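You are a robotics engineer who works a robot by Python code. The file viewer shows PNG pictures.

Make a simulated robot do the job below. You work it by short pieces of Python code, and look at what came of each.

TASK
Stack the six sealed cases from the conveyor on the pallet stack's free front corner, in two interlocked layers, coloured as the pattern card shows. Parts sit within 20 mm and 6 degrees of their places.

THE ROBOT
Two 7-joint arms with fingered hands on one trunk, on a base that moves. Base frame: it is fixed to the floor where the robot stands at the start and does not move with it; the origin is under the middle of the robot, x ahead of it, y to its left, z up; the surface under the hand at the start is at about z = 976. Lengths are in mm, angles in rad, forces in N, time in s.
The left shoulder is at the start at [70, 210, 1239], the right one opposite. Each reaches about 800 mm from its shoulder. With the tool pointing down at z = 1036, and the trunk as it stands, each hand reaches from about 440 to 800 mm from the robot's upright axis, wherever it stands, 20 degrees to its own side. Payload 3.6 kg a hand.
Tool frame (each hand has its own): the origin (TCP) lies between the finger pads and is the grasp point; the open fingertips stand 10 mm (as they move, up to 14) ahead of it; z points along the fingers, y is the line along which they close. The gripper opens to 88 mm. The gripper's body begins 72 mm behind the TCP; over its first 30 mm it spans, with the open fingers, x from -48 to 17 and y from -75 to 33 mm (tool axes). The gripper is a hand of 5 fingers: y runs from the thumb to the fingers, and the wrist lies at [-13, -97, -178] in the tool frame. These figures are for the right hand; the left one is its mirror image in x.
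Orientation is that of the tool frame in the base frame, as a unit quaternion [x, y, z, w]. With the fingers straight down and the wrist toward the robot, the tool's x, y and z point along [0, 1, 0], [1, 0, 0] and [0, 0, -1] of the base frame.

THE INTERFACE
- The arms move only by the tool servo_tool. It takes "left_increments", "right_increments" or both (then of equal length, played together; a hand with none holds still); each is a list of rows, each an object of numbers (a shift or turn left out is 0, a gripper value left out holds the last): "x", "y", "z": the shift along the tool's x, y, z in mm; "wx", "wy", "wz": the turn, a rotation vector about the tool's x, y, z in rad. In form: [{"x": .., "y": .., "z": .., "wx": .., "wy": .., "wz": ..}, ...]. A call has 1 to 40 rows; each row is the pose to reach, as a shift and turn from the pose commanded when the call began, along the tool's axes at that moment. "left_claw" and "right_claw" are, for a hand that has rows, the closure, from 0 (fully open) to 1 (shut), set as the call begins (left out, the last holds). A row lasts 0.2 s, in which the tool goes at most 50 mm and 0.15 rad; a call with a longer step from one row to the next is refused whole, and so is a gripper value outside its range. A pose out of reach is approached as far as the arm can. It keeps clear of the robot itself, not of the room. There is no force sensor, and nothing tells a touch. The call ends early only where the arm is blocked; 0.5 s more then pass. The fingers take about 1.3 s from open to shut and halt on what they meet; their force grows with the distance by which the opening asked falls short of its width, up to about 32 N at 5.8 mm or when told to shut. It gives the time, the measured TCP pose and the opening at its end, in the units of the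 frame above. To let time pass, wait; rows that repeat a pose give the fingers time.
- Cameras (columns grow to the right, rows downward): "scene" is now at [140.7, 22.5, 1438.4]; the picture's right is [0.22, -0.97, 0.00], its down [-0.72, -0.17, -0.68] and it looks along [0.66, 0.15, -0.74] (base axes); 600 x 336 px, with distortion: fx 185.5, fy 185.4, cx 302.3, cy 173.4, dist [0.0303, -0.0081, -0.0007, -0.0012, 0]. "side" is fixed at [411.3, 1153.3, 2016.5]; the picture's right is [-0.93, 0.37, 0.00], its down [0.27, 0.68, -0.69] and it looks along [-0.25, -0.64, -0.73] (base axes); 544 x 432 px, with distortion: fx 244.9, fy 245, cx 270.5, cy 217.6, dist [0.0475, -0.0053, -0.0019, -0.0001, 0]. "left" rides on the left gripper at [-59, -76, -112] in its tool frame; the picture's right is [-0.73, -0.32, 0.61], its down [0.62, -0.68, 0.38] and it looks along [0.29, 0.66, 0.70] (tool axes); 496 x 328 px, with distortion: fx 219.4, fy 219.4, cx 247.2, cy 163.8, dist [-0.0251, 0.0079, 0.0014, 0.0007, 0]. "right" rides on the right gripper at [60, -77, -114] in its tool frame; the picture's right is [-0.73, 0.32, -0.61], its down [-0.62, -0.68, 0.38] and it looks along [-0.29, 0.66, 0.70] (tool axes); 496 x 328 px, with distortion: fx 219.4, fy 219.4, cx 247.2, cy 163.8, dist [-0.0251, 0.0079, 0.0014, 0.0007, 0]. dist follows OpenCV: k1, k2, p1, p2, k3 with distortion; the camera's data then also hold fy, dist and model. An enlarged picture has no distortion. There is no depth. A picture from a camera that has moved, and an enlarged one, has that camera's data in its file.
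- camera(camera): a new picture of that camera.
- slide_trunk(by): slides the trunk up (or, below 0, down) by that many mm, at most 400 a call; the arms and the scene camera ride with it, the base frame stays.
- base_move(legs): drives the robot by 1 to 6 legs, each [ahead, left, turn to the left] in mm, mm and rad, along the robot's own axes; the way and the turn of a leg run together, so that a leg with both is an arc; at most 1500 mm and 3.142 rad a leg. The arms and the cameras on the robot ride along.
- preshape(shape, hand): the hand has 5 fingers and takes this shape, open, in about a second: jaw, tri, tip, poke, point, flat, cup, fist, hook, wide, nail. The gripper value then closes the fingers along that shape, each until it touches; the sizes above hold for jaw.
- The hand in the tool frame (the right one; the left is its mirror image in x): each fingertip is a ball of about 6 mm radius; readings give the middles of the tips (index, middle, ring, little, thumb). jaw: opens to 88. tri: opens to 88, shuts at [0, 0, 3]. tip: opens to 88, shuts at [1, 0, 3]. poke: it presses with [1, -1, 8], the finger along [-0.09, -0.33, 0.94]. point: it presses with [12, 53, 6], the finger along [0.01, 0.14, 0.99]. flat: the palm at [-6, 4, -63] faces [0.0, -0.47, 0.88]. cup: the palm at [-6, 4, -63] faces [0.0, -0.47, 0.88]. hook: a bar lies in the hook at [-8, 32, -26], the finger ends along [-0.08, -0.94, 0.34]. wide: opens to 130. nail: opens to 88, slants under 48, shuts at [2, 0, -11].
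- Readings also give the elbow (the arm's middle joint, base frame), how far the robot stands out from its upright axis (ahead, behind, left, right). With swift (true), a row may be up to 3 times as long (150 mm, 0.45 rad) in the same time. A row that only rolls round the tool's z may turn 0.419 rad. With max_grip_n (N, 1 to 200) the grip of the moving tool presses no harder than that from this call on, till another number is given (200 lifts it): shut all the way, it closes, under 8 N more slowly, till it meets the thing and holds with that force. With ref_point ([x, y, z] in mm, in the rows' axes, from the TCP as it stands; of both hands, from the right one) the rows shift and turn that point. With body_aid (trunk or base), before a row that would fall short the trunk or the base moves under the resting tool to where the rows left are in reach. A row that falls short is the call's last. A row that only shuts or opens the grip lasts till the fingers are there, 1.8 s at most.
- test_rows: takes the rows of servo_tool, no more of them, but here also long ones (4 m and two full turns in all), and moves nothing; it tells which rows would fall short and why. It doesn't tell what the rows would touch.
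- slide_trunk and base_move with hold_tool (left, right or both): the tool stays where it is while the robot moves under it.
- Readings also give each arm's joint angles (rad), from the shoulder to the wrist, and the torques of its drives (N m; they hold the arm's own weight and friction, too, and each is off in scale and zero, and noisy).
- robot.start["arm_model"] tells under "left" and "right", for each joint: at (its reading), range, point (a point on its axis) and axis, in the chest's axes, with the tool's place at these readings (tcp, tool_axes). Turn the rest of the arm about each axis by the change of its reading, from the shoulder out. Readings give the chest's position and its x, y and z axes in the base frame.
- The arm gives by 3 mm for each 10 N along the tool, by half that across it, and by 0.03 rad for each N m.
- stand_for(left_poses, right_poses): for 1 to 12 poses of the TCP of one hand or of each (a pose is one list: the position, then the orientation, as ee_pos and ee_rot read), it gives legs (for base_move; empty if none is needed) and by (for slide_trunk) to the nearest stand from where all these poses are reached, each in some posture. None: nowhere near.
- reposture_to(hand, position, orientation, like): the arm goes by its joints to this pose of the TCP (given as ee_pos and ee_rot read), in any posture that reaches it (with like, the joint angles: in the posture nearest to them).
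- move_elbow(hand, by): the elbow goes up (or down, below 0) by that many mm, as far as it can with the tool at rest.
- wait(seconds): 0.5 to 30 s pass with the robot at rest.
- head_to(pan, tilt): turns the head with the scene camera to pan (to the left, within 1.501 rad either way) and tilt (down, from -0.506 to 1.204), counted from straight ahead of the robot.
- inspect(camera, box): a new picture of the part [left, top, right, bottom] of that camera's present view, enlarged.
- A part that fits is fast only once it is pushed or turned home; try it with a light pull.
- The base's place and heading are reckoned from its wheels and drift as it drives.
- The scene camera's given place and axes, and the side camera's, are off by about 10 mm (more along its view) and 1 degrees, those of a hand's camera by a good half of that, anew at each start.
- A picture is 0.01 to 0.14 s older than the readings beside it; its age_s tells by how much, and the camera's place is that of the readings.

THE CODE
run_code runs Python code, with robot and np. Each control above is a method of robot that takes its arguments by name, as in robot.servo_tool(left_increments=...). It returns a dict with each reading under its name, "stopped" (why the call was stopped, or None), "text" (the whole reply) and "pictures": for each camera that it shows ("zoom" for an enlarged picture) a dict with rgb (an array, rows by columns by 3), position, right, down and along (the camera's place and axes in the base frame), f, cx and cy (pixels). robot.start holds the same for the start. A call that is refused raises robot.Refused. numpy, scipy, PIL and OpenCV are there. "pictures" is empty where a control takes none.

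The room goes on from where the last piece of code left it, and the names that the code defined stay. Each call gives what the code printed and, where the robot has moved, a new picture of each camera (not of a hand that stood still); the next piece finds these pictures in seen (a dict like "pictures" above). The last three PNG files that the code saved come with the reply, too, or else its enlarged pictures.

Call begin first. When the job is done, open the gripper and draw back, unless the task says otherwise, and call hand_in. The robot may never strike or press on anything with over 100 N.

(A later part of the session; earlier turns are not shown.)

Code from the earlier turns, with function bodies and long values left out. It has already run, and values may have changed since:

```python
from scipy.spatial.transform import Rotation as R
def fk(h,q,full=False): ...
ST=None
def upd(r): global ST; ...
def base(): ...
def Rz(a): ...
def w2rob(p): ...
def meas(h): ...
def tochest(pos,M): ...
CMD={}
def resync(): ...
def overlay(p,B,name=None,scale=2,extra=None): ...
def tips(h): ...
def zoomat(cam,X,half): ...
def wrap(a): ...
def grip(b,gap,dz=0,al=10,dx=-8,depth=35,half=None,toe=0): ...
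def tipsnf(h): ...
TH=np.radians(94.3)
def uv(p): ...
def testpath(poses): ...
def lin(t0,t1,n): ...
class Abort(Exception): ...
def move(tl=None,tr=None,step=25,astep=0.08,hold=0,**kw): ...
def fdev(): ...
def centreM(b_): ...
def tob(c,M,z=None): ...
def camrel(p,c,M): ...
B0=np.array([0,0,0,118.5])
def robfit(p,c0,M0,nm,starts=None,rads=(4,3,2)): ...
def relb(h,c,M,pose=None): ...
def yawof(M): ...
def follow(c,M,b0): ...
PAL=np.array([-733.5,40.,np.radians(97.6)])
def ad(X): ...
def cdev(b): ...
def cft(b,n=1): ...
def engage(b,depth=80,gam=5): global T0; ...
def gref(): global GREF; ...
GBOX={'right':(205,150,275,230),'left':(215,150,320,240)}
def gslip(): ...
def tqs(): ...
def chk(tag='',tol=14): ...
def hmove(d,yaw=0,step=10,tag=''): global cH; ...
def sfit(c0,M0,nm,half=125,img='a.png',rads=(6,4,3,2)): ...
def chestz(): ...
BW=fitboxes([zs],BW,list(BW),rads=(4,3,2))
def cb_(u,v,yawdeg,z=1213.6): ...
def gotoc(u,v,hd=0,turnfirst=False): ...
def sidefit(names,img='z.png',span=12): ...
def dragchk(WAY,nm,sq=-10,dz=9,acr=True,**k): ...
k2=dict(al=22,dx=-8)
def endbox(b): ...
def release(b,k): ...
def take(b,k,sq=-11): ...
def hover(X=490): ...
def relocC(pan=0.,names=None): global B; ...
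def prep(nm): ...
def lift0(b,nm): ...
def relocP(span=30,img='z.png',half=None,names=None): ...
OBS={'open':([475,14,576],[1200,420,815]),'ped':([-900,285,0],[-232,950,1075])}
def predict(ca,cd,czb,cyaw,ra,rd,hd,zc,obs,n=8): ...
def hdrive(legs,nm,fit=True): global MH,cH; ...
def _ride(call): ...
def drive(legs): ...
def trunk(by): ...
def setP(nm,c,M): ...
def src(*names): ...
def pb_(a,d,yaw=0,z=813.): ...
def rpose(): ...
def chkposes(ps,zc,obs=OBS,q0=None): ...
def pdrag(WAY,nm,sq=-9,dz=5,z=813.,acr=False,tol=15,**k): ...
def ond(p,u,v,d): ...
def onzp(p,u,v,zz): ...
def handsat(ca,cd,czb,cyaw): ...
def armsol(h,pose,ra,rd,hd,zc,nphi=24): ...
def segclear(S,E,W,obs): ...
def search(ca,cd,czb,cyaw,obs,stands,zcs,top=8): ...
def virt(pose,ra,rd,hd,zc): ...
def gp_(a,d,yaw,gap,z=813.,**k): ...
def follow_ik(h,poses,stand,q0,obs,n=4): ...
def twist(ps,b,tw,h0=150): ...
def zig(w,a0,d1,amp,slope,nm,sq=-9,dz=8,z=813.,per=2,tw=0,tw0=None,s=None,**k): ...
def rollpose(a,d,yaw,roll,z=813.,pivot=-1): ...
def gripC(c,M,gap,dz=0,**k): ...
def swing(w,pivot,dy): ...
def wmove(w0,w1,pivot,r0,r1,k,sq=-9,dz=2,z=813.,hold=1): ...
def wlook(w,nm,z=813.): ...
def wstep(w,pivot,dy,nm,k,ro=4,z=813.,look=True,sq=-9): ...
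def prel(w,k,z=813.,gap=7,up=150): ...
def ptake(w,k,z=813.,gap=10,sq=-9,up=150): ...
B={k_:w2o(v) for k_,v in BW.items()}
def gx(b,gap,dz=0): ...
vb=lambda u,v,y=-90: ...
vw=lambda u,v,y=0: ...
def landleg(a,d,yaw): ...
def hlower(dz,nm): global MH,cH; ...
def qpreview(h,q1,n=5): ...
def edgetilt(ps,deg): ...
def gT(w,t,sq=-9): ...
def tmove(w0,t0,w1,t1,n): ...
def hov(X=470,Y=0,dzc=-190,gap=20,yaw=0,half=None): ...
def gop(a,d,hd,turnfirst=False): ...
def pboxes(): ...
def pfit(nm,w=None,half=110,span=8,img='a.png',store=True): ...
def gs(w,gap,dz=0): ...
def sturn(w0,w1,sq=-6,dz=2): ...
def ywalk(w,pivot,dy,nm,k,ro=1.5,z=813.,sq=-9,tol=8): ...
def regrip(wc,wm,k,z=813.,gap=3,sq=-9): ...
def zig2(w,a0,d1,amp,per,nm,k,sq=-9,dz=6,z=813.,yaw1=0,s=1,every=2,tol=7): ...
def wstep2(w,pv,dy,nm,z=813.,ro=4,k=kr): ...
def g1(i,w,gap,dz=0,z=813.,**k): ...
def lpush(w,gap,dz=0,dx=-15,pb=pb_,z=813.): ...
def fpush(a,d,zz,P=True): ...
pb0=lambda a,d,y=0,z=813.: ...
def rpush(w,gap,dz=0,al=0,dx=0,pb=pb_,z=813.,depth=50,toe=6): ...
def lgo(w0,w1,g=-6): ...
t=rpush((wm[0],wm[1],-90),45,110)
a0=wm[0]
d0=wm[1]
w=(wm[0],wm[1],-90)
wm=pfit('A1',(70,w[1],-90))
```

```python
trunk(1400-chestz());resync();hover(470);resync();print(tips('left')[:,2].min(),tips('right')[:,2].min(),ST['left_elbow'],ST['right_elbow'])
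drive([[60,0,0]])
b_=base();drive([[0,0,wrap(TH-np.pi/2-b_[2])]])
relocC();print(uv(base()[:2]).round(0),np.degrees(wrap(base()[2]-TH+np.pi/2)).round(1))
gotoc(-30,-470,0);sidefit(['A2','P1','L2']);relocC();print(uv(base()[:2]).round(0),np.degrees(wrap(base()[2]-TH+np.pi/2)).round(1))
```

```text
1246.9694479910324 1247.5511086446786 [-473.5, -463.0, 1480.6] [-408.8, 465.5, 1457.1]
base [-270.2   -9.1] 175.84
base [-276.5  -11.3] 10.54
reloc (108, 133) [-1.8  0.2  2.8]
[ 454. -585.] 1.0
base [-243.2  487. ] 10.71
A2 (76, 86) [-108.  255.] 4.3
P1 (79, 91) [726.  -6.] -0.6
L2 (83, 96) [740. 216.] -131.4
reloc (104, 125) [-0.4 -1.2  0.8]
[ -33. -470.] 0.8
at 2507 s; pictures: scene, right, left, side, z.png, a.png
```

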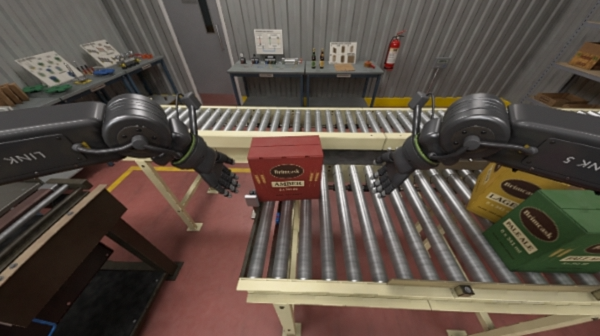

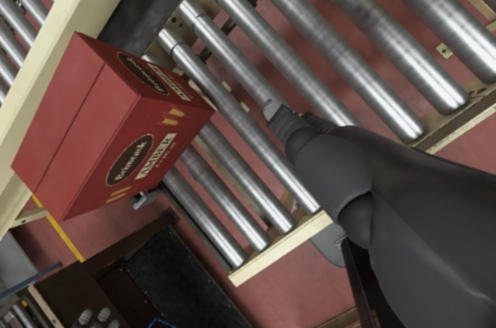

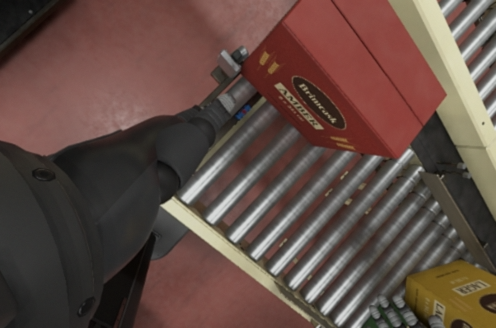

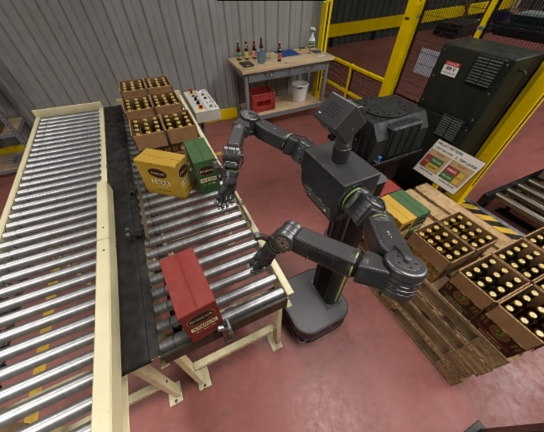

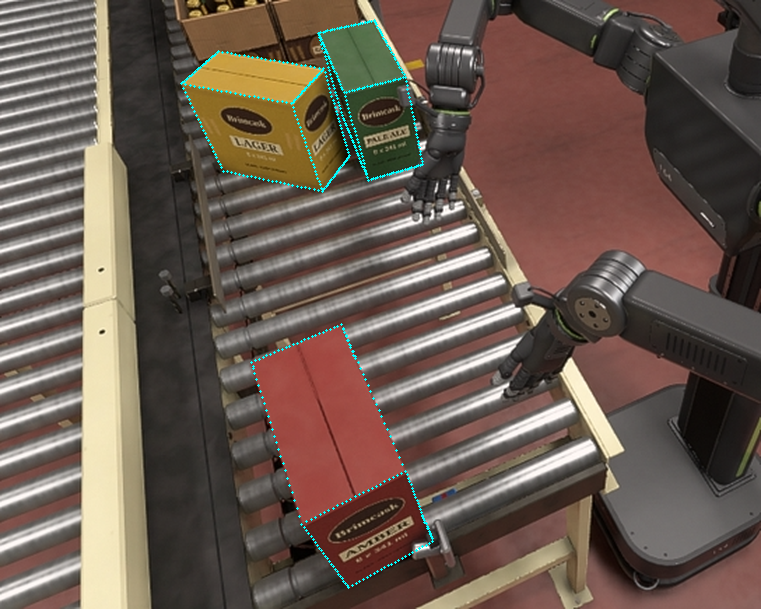

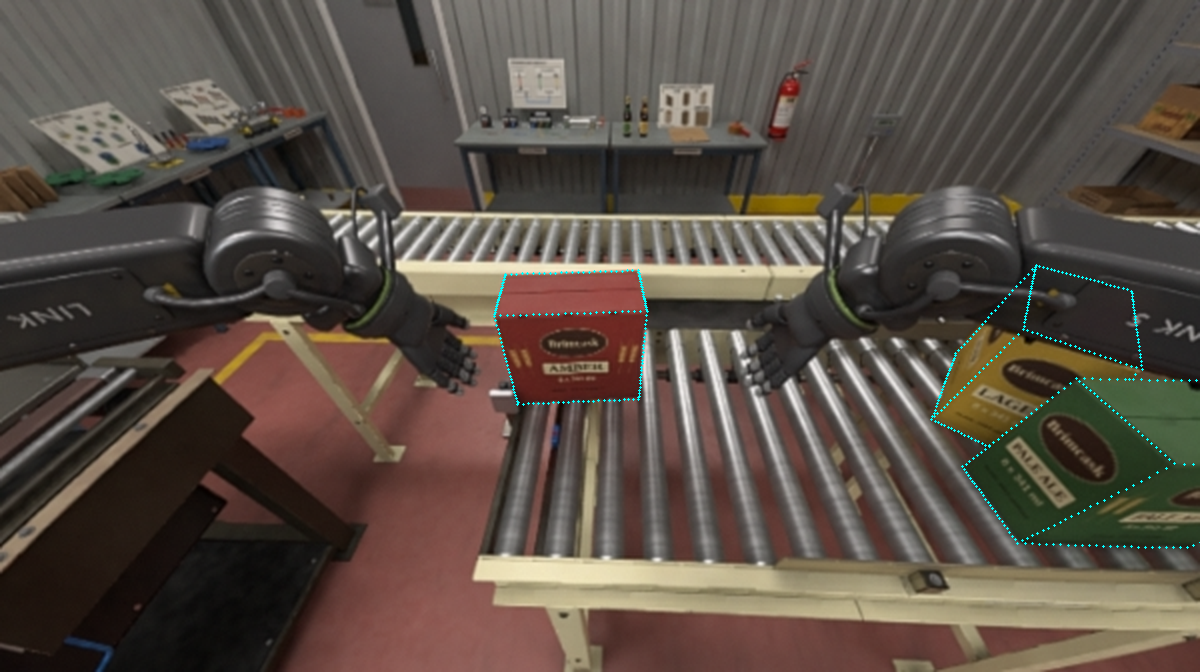

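```python
gotoc(-40,-438,0);relocC();print(uv(base()[:2]).round(0))
c,M=sfit(*centreM(endbox(B['A2'])),'A',half=80);be=tob(c,M,1213.6);u0,v0=uv(be);y0=np.degrees(wrap(be[2]-TH));print(u0,v0,y0)
k5=dict(al=26,dx=-14,depth=30,toe=2)
print(testpath(lin([CMD['left'],CMD['right']],grip(be,14,dz=160,**k5),8)+[grip(be,14,**k5)]))
take(be,k5,-9)
dragchk([(u0,v0,y0),(-70,250,0),(-30,225,0)],'A2',sq=-9,dz=6,acr=False,**k5)
```

```text
base [-209.3  498.8] 9.8
reloc (114, 131) [-0.3 -0.7  0.1]
[ -40. -434.]
S (78, 83) rob [ 689.3   70.7 1094.3] tilt [-0.1  0.2] yaw 4.5 pal [  459.  -1316.3  1094.3] -175.5 L [[120, 176, 287], [125, 234, 284]] R [[-229, 215, 272], [-230, 192, 331]]
-107.47315933494458 255.66419446353294 4.239450379833345
every row is in reach
squeeze [[0.0, -19.0, -3.0], [-6.0, 21.0, -12.0]]
[-70 250   0] [[-9.0, -36.0, 6.0], [-7.0, 8.0, -7.0]] (49, 63) uv [-77. 253.] z 1096.0 up(u,v) [0.3 0. ] yaw 1.1
[-30 225   0] [[-5.0, -30.0, 2.0], [-10.0, 15.0, -3.0]] (55, 68) uv [-37. 228.] z 1097.0 up(u,v) [0.4 0.3] yaw 0.8
at 2524 s; pictures: scene, right, left, side, a.png
```

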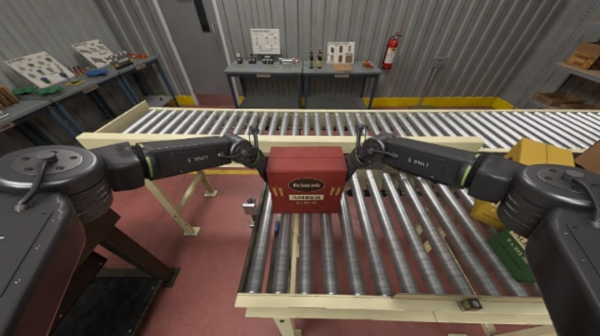

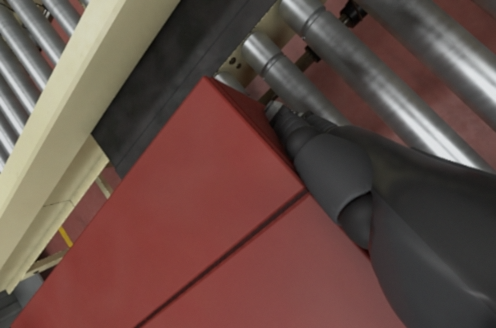

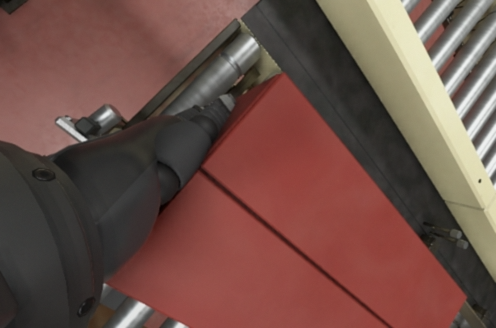

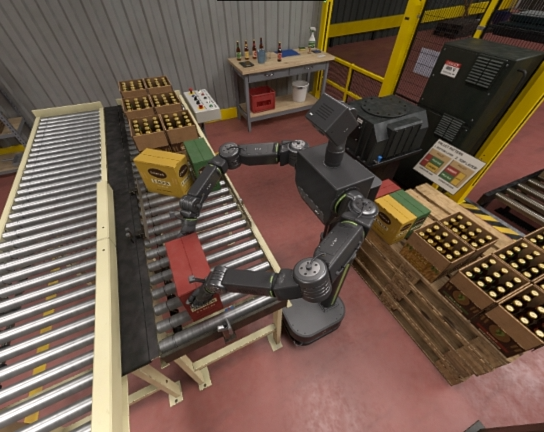

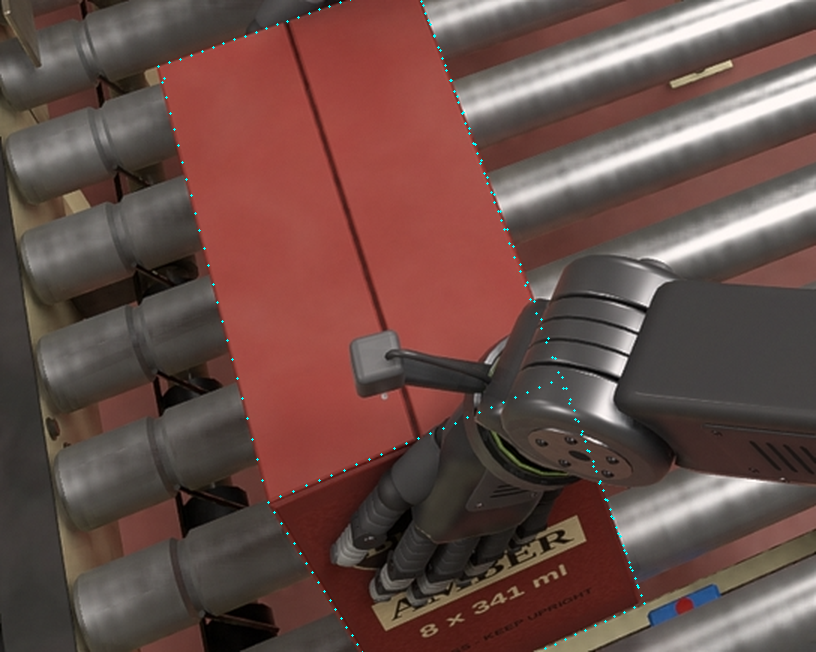

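```python
dragchk([(-30,225,0),(40,180,0),(110,135,0),(40,88,0),(-30,42,0)],'A2',sq=-9,dz=6,acr=False,**k5)
release(cb_(-29,43,0),k5);resync();hover(490);resync()
gotoc(-110,-480,0);sidefit(['A2']);relocC();print(uv(base()[:2]).round(0),np.degrees(wrap(base()[2]-TH+np.pi/2)).round(1))
c,M=sfit(*centreM(endbox(B['A2'])),'A');be=tob(c,M,1213.6);u0,v0=uv(be);y0=np.degrees(wrap(be[2]-TH));print(u0,v0,y0)
```

```text
[ 40 180   0] [[-7.0, -31.0, -0.0], [-9.0, 15.0, -8.0]] (54, 65) uv [ 35. 187.] z 1095.0 up(u,v) [ 0.3 -0. ] yaw 0.5
[110 135   0] [[-11.0, -31.0, -2.0], [-10.0, 14.0, -12.0]] (59, 71) uv [106. 144.] z 1094.0 up(u,v) [ 0.2 -0.1] yaw 0.8
[40 88  0] [[-6.0, -13.0, -0.0], [-11.0, 35.0, 0.0]] (75, 90) uv [ 44. 101.] z 1095.0 up(u,v) [ 0.2 -0.2] yaw -0.2
[-30  42   0] [[-5.0, -10.0, -4.0], [-10.0, 33.0, -5.0]] (65, 85) uv [-26.  56.] z 1094.0 up(u,v) [ 0.2 -0.3] yaw -0.5
base [-268.1  558.9] 9.97
A2 (70, 95) [-25.  56.] -0.6
reloc (84, 97) [ 0.8  1.7 -0. ]
[-107. -482.] -0.0
S (68, 70) rob [ 537.6  -82.5 1095. ] tilt [0.1 0.1] yaw -0.4 pal [  374.9 -1116.4  1095. ] 179.8 L [[253, 7, 287], [260, 66, 284]] R [[-87, 20, 270], [-91, -2, 331]]
-24.46207055226441 55.405253937743865 -0.4906826812093387
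at 2549 s; pictures: scene, right, left, side, z.png, a.png
```

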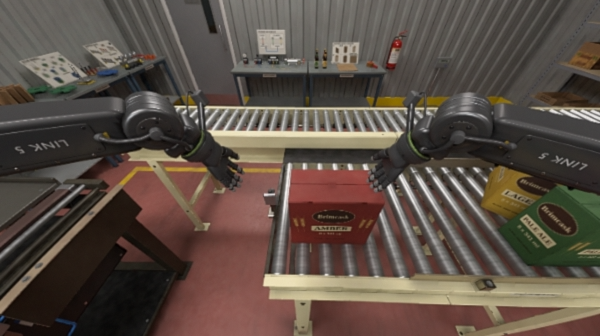

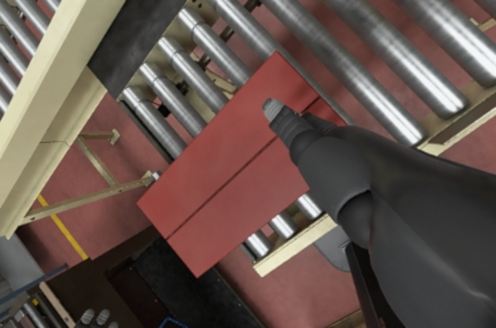

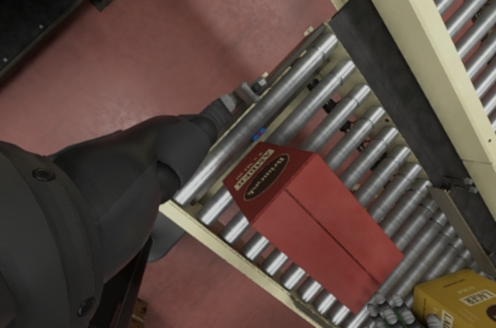

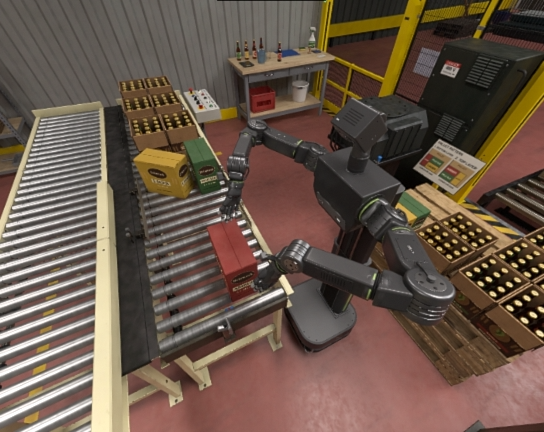

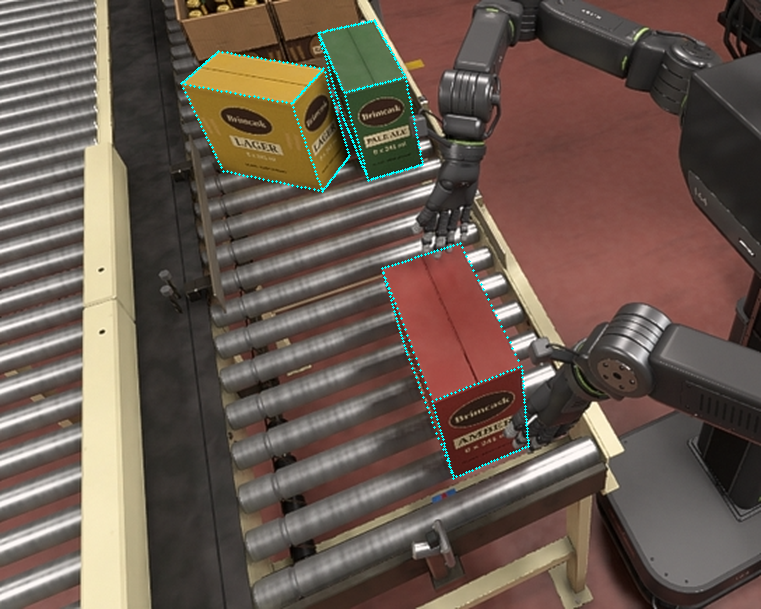

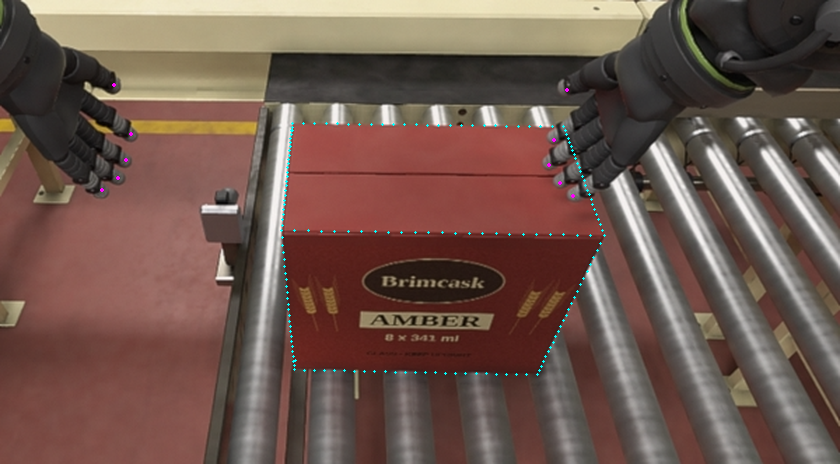

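```python
take(be,k2,-9)
dragchk([(u0,v0,y0),(-75,26,0),(-130,-3,0),(-156,-3,0)],'A2',sq=-9,dz=5,acr=False,**k2)
release(cb_(-155,-2,0),k2);resync()
bH=prep('A2')
upd(robot.move_elbow(hand='left',by=-110.));upd(robot.move_elbow(hand='right',by=-40.));resync()
print(ST['left_joint angles'],ST['right_joint angles'],ST['left_elbow'],ST['right_elbow'],chestz())
c,M=sfit(*centreM(bH),'A');bH=tob(c,M,1213.6);print(uv(bH))
```

```text
squeeze [[-5.0, -20.0, -5.0], [1.0, 14.0, 0.0]]
[-75  26   0] [[-4.0, -11.0, 1.0], [-6.0, 25.0, 7.0]] (67, 78) uv [-74.  31.] z 1095.0 up(u,v) [ 0.3 -0.3] yaw -0.1
[-130   -3    0] [[-10.0, -14.0, -1.0], [-7.0, 22.0, 5.0]] (65, 79) uv [-131.    4.] z 1095.0 up(u,v) [ 0.3 -0.3] yaw -0.3
[-156   -3    0] [[-6.0, -15.0, -2.0], [-10.0, 24.0, 2.0]] (68, 79) uv [-157.    4.] z 1095.0 up(u,v) [ 0.3 -0.3] yaw 0.0
S (76, 80) rob [ 485.8   47.2 1094.2] tilt [0.1 0.2] yaw -0.2 pal [  504.3 -1064.   1094.2] -179.9 L [[182, -19, -15], [181, 30, -16]] R [[-162, -79, 150], [-183, 61, 154]]
[-154.1    3.7] [1.274, 0.946, -2.112, 1.607, -1.613, 0.237, -0.904] [1.286, 0.934, -2.11, 1.62, -2.178, -0.721, -1.415] 1406.5
[0.449, 0.918, -0.929, 1.607, -1.913, 0.742, -1.103] [1.004, 0.991, -1.705, 1.62, -2.508, -0.59, -1.206] [-174.7, 1025.5, 1228.3] [35.7, 154.7, 1302.3] 1405.5
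S (75, 80) rob [ 485.6   47.1 1094.4] tilt [0.1 0.2] yaw -0.3 pal [  504.2 -1063.8  1094.4] 180.0 L [[182, -19, -15], [180, 30, -16]] R [[-162, -79, 149], [-183, 61, 153]]
[-154.06    3.47]
at 2582 s; pictures: scene, right, left, side, a.png
```

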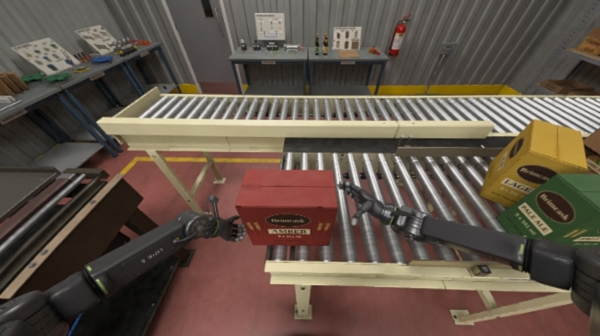

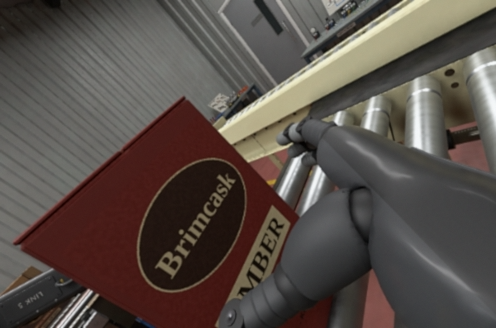

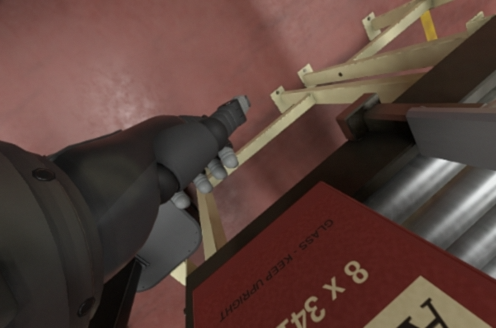

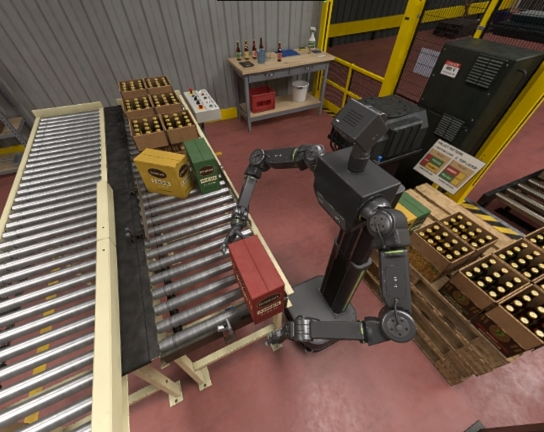

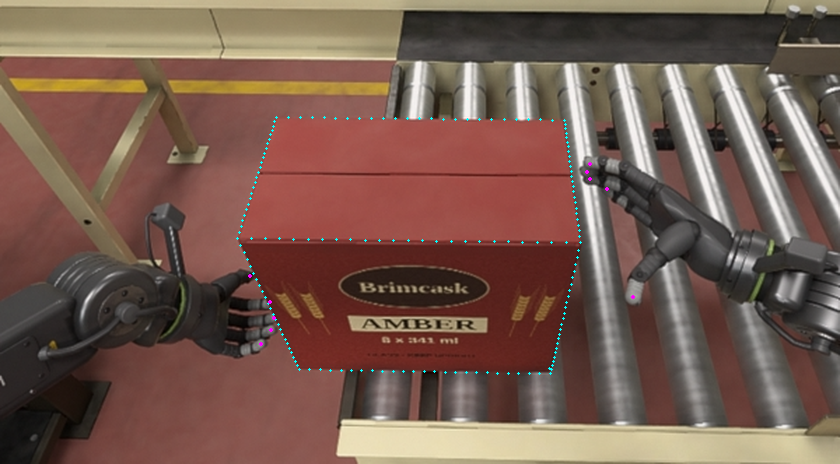

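```python
engage(bH);cH,MH=lift0(bH,'A');gref()
```

```text
fingers in [-0. -1.  1.]
fingers on -2 [-6.  1.  1.]
palm on 2 [ 4. -6. -1.]
thumb on 7 [-6. 10.  3.]
hook on -15 [[-3.0, -8.0, 25.0], [-2.0, 9.0, 1.0]] [[4.0, -10.0, 22.0], [-0.0, 12.0, 3.0]] [[12, 46, 31], [-4, 49, 35], [-18, 43, 34], [-33, 30, 27], [47, 45, 8]]
[[0.0, -19.0, 31.0], [-1.0, 16.0, 1.0]]
[[-1.0, -22.0, 34.0], [1.0, 18.0, 6.0]]
[[1.0, -24.0, 33.0], [-1.0, 21.0, 10.0]] [[0.0, -30.0, 37.0], [-3.0, 15.0, 14.0]]
[[5.0, -23.0, 31.0], [-1.0, 16.0, 12.0]] [[-1.0, -27.0, 37.0], [2.0, 15.0, 18.0]]
[[2.0, -21.0, 32.0], [-4.0, 14.0, 13.0]] [[1.0, -20.0, 34.0], [-1.0, 15.0, 15.0]]
S (62, 79) rob [ 485.9   49.  1110.3] tilt [ 1.1 -0.9] yaw -2.2 pal [  506.2 -1064.1  1110.3] 178.0 L [[105, -26, 1], [100, 30, 1]] R [[-120, -72, 152], [-129, 69, 153]]
at 2628 s; pictures: scene, right, left, side, a.png
```

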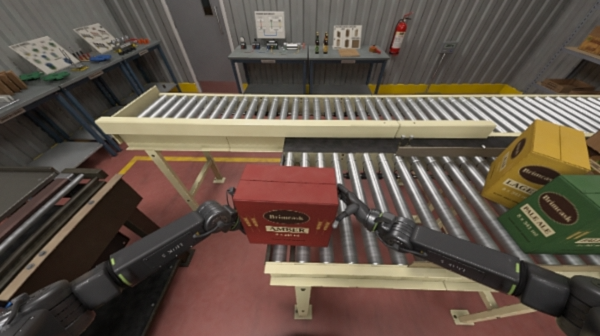

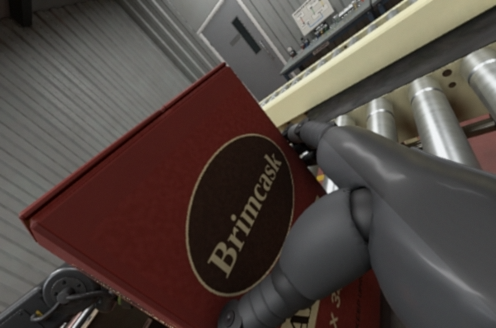

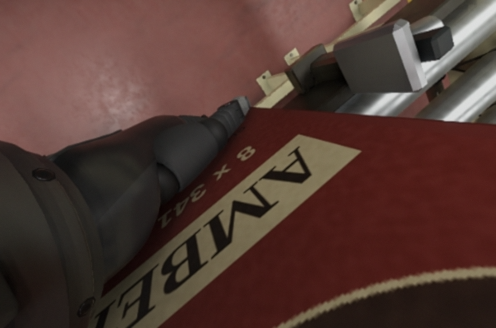

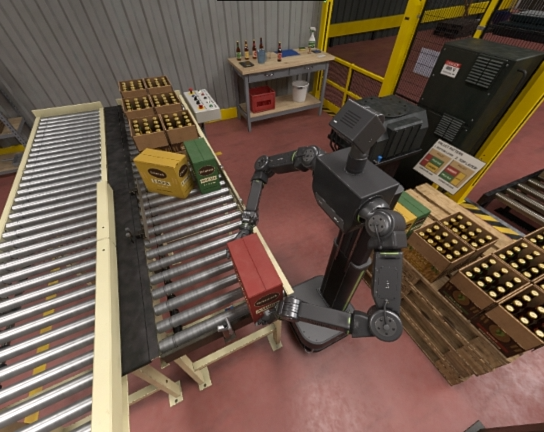

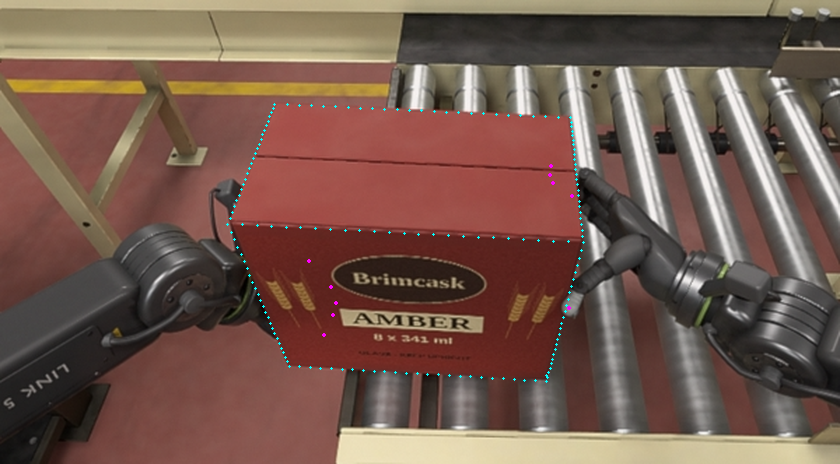

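```python
hmove([0,0,25]);upd(robot.wait(seconds=2));chk('wait');print(cft(bH,2).tolist())
hdrive([[-150,0,0]],'A')
for i in range(3): hdrive([[0,0,np.radians(60.7)]],'A')
HOLD=True;BW.pop('A2');B.pop('A2');relocP(span=40);print(rpose())
```

```text
[[-3.0, -25.0, 35.0], [0.0, 14.0, 11.0]] [(1, 0, 0.98), (1, 0, 0.99)] [46, 49, 43, 28] [0.53, 0.85, -0.92, 1.81, -2.08, 0.92, -0.82] [0.69, 1.0, -1.26, 1.92, -2.22, -0.21, -1.6]
wait [[-2.0, -25.0, 35.0], [1.0, 14.0, 12.0]] [(1, 0, 0.97), (2, 0, 0.99)] [46, 49, 43, 28] [0.53, 0.85, -0.92, 1.81, -2.08, 0.92, -0.82] [0.69, 1.0, -1.26, 1.92, -2.22, -0.21, -1.61]
[[3.0, -20.0, 31.0], [-4.0, 13.0, 12.0]]
base [-420.8  531.9] 10.26
None dF [[-2.0, 0.0, 2.0], [-2.0, 1.0, 1.0]] [(1, 0, 0.98), (2, 0, 0.99)]
S (77, 84) rob [ 493.5   47.9 1134.2] tilt [ 2.4 -1.1] yaw -2.3 pal [ 506.7 -916.4 1134.2] 178.2 L [[105, -26, 2], [102, 30, 1]] R [[-120, -68, 157], [-129, 74, 156]]
base [-415.4  532.8] 69.79
None dF [[1.0, 4.0, 0.0], [2.0, -1.0, -1.0]] [(22, 28, 0.46), (17, 16, 0.66)]
Traceback (most recent call last):
  File "code269", line 3, in <module>
    for i in range(3): hdrive([[0,0,np.radians(60.7)]],'A')
                       ~~~~~~^^^^^^^^^^^^^^^^^^^^^^^^^^^^^^
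  File "code179", line 8, in hdrive
    if ST['stopped'] or np.abs(df).max()>9 or max(abs(g[0][0]),abs(g[0][1]))>14: raise Abort('grip changed')
                                                                                 ^^^^^^^^^^^^^^^^^^^^^^^^^^^
Abort: grip changed
at 2652 s; pictures: scene, right, left, side, a.png
```

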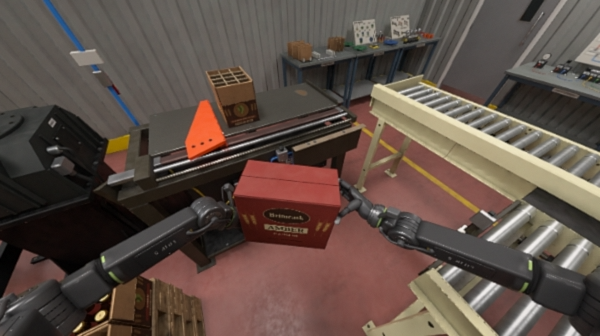

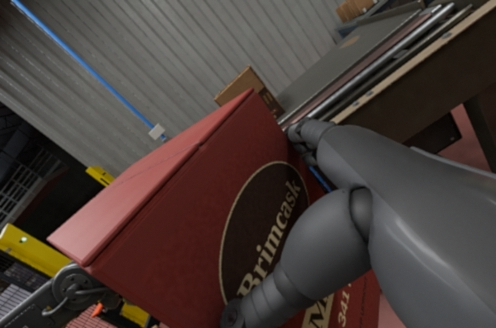

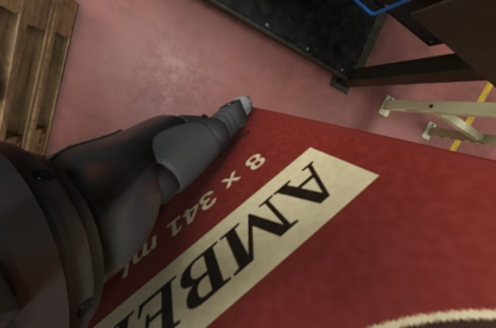

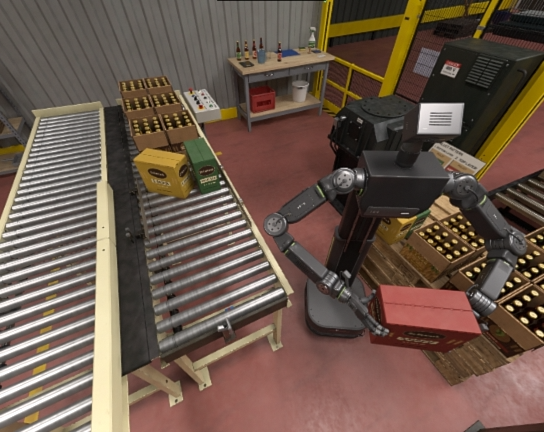

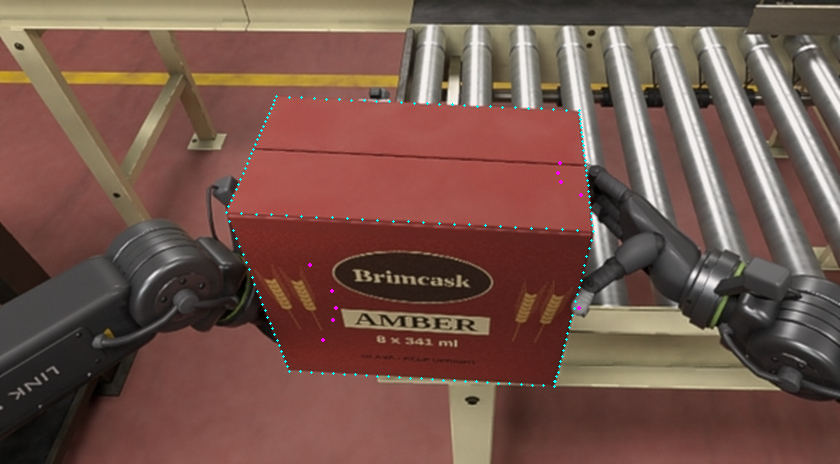

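```python
g_a=gslip()
bN=tob(cH,MH);print(cft(bN,1).tolist(),cdev(bN),tipsnf('left'),ST['right_fingertips'],ST['right_grip_width'],ST['left_joint angles'],ST['right_joint angles'])
z=zoomat('scene',cH+[0,0,30],125);z['rs']=2
best=None
for t_ in (0,4,8):
    M0=R.from_rotvec(-MH[:,0]*np.radians(-t_)).as_matrix()@MH
    c,M,sc=robfit(z,cH,M0,'A',rads=(8,5,3,2));print(t_,sc,w2rob(c).round(0))
    if best is None or sc[0]>best[2][0]: best=(c,M,sc)
c,M,sc=best;overlay(camrel(z,c,M),{'A':B0},'a.png',1.6,((np.r_[tips('left'),tips('right')]-c)@M));Mr=Rz(-base()[2])@M
print(sc,'rob',w2rob(c).round(1),'tilt',np.degrees(np.arcsin(Mr[:2,2])).round(1),'yaw',yawof(M),'L',relb('left',c,M),'R',relb('right',c,M));print(g_a,gslip())
```

```text
[[2.0, -14.0, 32.0], [-3.0, 11.0, 12.0]] [[-5.0, -29.0, 40.0], [-5.0, 12.0, 9.0]] [[13, 47, 33], [-4, 49, 35], [-18, 43, 34], [-43, 27, 28], [47, 45, 8]] [[4.6, 70.2, -11.9], [-8.8, 70.3, -11.5], [-22.7, 70.9, -14.9], [-39.0, 66.0, -33.3], [0.2, -70.2, -13.1]] 129.9 [0.518, 0.859, -0.922, 1.782, -2.044, 0.892, -0.864] [0.73, 1.014, -1.321, 1.909, -2.243, -0.248, -1.562]
0 (75, 84) [ 487.   51. 1118.]
4 (75, 84) [ 487.   51. 1118.]
8 (75, 84) [ 487.   51. 1118.]
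(75, 84) rob [ 487.4   50.6 1118.1] tilt [ 2.9 -4.6] yaw -3.6 L [[102, -27, 2], [96, -12, -6], [95, 3, -5], [98, 33, 1], [133, -54, 10]] R [[-118, -69, 191], [-120, -71, 178], [-126, -73, 165], [-147, -71, 152], [-133, 70, 176]]
[(22, 28, 0.46), (17, 16, 0.66)] [(21, 28, 0.48), (18, 14, 0.66)]
at 2652 s; pictures: scene, side, a.png
```

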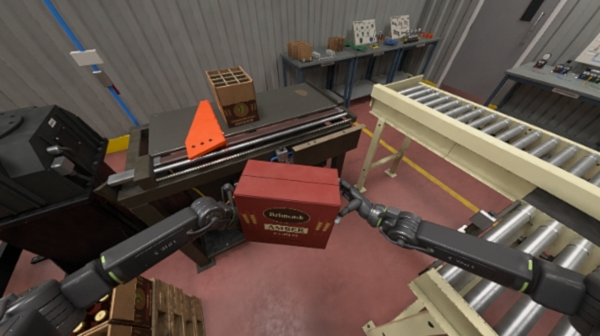

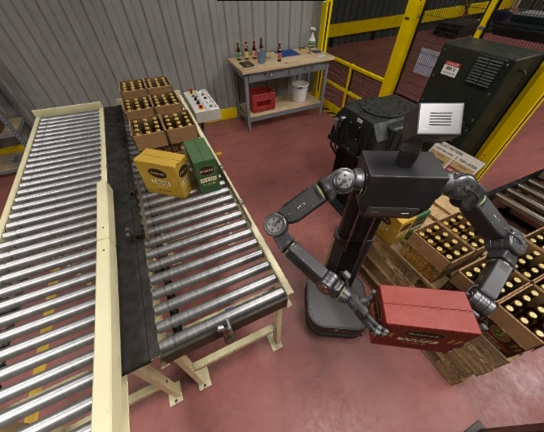

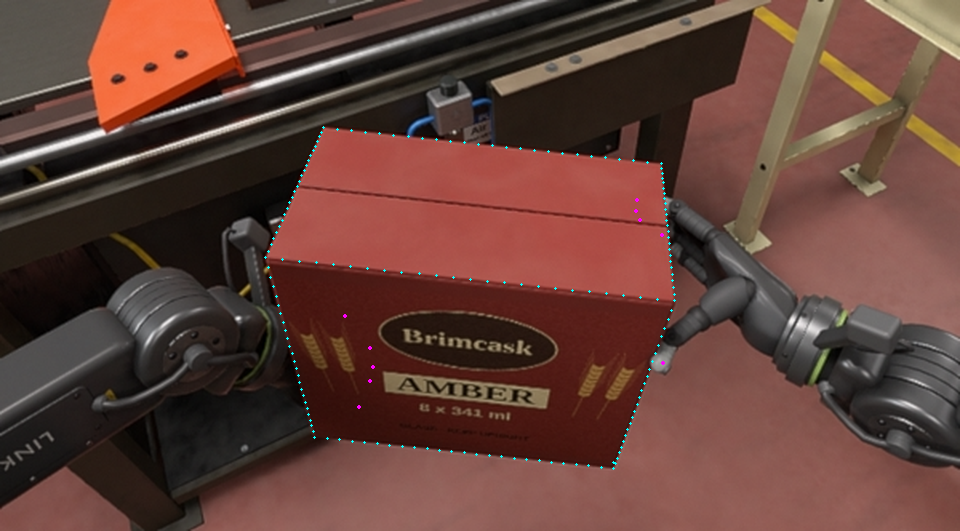

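```python
qa={'left':[0.53,0.85,-0.92,1.81,-2.08,0.92,-0.82],'right':[0.69,1.0,-1.26,1.92,-2.22,-0.21,-1.61]}
for h in ('left','right'):
    p0,M0=fk(h,np.array(qa[h]));p1,M1=fk(h,np.array(ST[h+'_joint angles']));print(h,p0.round(0),p1.round(0),np.degrees(R.from_matrix(M1@M0.T).as_rotvec()).round(1),'cmd',tochest(*CMD[h])[0].round(0),'meas',tochest(*meas(h))[0].round(0))
print(ST['chest position'],ST['chest axes']);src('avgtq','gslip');print(GBOX)
```

```text
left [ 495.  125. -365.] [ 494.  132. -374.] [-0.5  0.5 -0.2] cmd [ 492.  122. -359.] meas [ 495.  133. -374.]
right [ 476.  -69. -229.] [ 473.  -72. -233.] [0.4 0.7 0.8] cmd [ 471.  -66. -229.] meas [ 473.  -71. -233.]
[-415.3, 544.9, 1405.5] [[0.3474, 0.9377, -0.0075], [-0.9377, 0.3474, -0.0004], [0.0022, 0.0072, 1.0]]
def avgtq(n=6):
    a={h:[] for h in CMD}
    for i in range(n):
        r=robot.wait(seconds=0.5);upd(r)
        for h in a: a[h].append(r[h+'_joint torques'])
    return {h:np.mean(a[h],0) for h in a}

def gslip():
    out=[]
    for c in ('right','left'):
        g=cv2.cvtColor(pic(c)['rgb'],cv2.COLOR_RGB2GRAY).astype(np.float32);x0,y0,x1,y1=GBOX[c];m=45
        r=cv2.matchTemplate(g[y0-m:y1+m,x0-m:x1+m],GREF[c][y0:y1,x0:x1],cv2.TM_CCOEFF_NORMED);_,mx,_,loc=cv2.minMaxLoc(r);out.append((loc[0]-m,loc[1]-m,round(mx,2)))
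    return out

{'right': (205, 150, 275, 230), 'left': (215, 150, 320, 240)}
at 2652 s; pictures: none, as the robot has not moved
```

```python
cH,MH=c,M;gref();HOLD=True;BW.pop('A2');B.pop('A2')
def hloc(): return np.array([tochest(*meas(h))[0] for h in ('left','right')])
def hdrive2(leg,nm,fit=False,tol=10):
    global cH,MH,LASTTXT
    b0=base();l0=hloc();t0=ST['t'];box={}
    def call():
        r=robot.base_move(legs=[[float(x) for x in leg]]);box['r']=r;return r
    _ride(call);LASTTXT=box['r']['text'];cH,MH=follow(cH,MH,b0);dl=hloc()-l0;g=gslip()
    print(np.round(leg,2),'dt',round(box['r']['t']-t0,1),ST['stopped'],'hands',dl.round(0).tolist(),g)
    if ST['stopped'] or np.abs(dl).max()>4.5 or max(abs(g[0][0]),abs(g[0][1]))>tol: raise Abort('grip changed')
    if fit: cH,MH=sfit(cH,MH,nm)
hdrive2([0,0,np.radians(15)],'A');print(LASTTXT[:200]);hdrive2([0,0,np.radians(15)],'A');print(cft(tob(cH,MH),1).tolist())
```

```text
[0.   0.   0.26] dt 4.5 None hands [[0.0, 1.0, 1.0], [3.0, 0.0, 1.0]] [(4, 2, 0.98), (1, 1, 0.98)]
t: 2656.6
left_ee_pos: [-503.6, 1048.9, 1028.2]
left_ee_rot: [-0.533, 0.633, -0.295, 0.477]
left_grip_width: 40.1
left_shape: hook
left_fingertips: [[-7.5, 30.6, -14.6], [10.0, 30.8, -9.0], [23.9, 26.
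[0.   0.   0.26] dt 4.0 None hands [[1.0, 1.0, 3.0], [1.0, 0.0, 2.0]] [(4, 3, 0.98), (3, 2, 0.95)]
[[8.0, -20.0, 32.0], [-6.0, 11.0, 13.0]]
at 2663 s; pictures: scene, right, left, side
```

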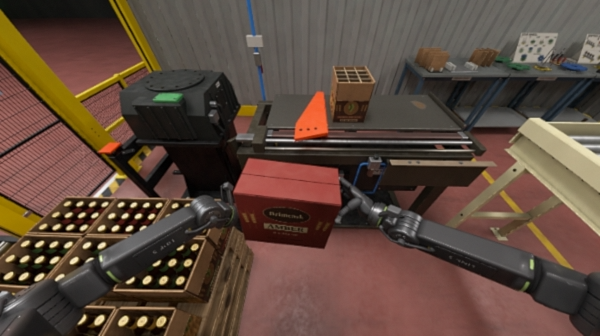

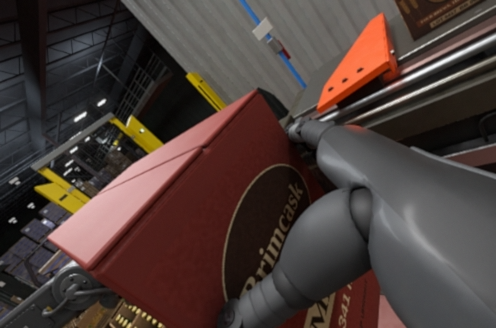

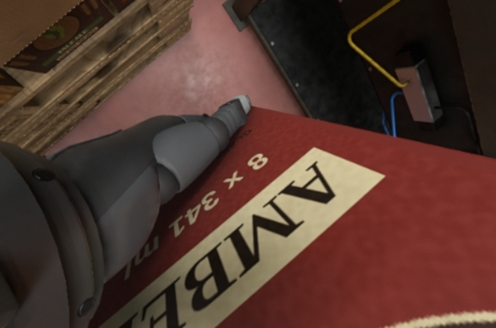

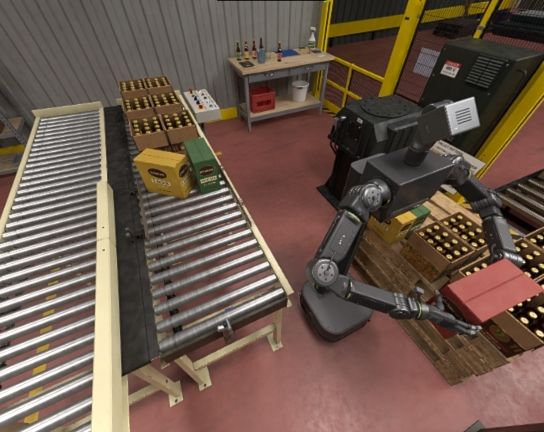

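```python
for i in range(3): hdrive2([0,0,np.radians(30.5)],'A',tol=12)
cH,MH=sfit(cH,MH,'A');print(cft(tob(cH,MH),1).tolist());relocP(span=40);print(rpose())
```

```text
[0.   0.   0.53] dt 7.7 None hands [[1.0, -0.0, 1.0], [-0.0, 0.0, 1.0]] [(6, 3, 0.95), (4, 2, 0.94)]
[0.   0.   0.53] dt 6.7 None hands [[-1.0, -2.0, 4.0], [-1.0, -2.0, 3.0]] [(6, 5, 0.95), (5, 2, 0.92)]
[0.   0.   0.53] dt 6.9 None hands [[0.0, 2.0, 4.0], [-1.0, 2.0, 5.0]] [(8, 5, 0.93), (6, 1, 0.9)]
Traceback (most recent call last):
  File "code273", line 1, in <module>
    for i in range(3): hdrive2([0,0,np.radians(30.5)],'A',tol=12)
                       ~~~~~~~^^^^^^^^^^^^^^^^^^^^^^^^^^^^^^^^^^^
  File "code272", line 10, in hdrive2
    if ST['stopped'] or np.abs(dl).max()>4.5 or max(abs(g[0][0]),abs(g[0][1]))>tol: raise Abort('grip changed')
                                                                                    ^^^^^^^^^^^^^^^^^^^^^^^^^^^
Abort: grip changed
at 2686 s; pictures: scene, right, left, side
```

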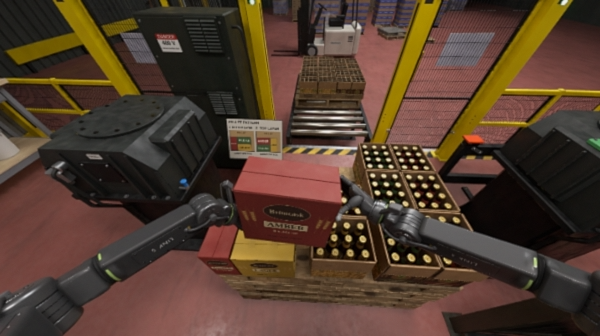

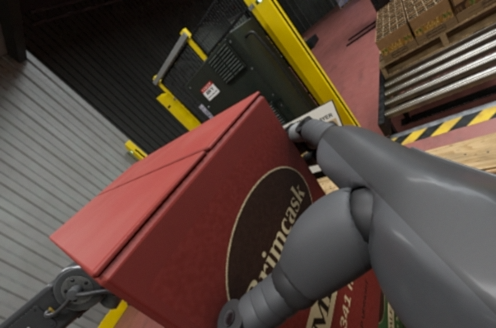

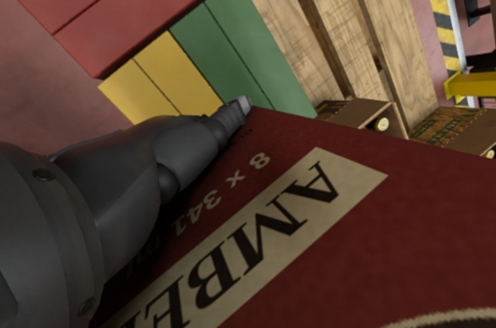

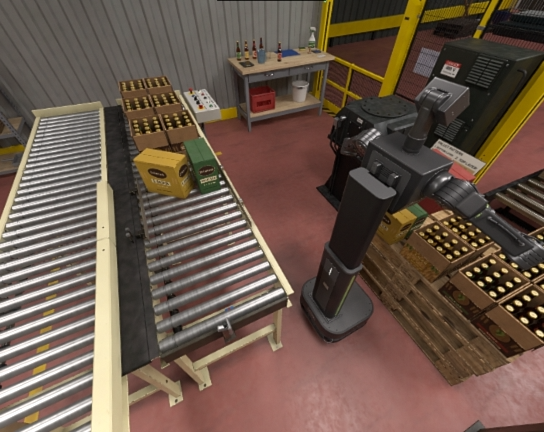

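```python
cH,MH=sfit(cH,MH,'A');print(cft(tob(cH,MH),1).tolist());relocP(span=40,half=100);print(rpose(),chestz())
OBT=dict(OBS,stack=([0,0,576],[396,262,813]))
yw=np.degrees(wrap(np.arctan2(MH[1,0],MH[0,0])-PAL[2]-np.pi));dd,dth,rp,hd_=landleg(66,150,yw);print(yw,dd,rp,hd_)
print(predict(66,200,813,yw,*rp,hd_,chestz()-(cH[2]-927),OBT))
```

```text
S (71, 75) rob [ 485.4   47.  1127.8] tilt [ 2.8 -5.7] yaw -3.9 pal [ 407.6   64.1 1127.8] -3.8 L [[103, -23, 2], [98, 35, 1]] R [[-117, -69, 181], [-133, 71, 180]]
[[5.0, -18.0, 33.0], [-4.0, 14.0, 12.0]]
reloc (65, 86) [ 1.2 -0.4 -3.3]
(np.float64(454.81788974572044), np.float64(-422.5739674147691), np.float64(1.9567527044905333)) 1405.2
-1.9015412301090047 [100.07 322.01] [ 129.58 -333.56] 1.9567527044905333
([535.0, 45.0, -273.0], [('l', [0.64, 0.75, -0.92, 1.58, -1.96, 0.95, -0.98], 0.46, {'open': 583, 'ped': 129, 'stack': 171}, [-279.0, -121.0, 1024.0], [-135.0, 132.0, 991.0]), ('r', [0.97, 0.94, -1.5, 1.74, -2.33, -0.3, -1.35], 0.53, {'open': 146, 'ped': 574, 'stack': 119}, [564.0, -81.0, 1091.0], [370.0, 110.0, 984.0])])
at 2686 s; pictures: scene, side, a.png, z.png
```

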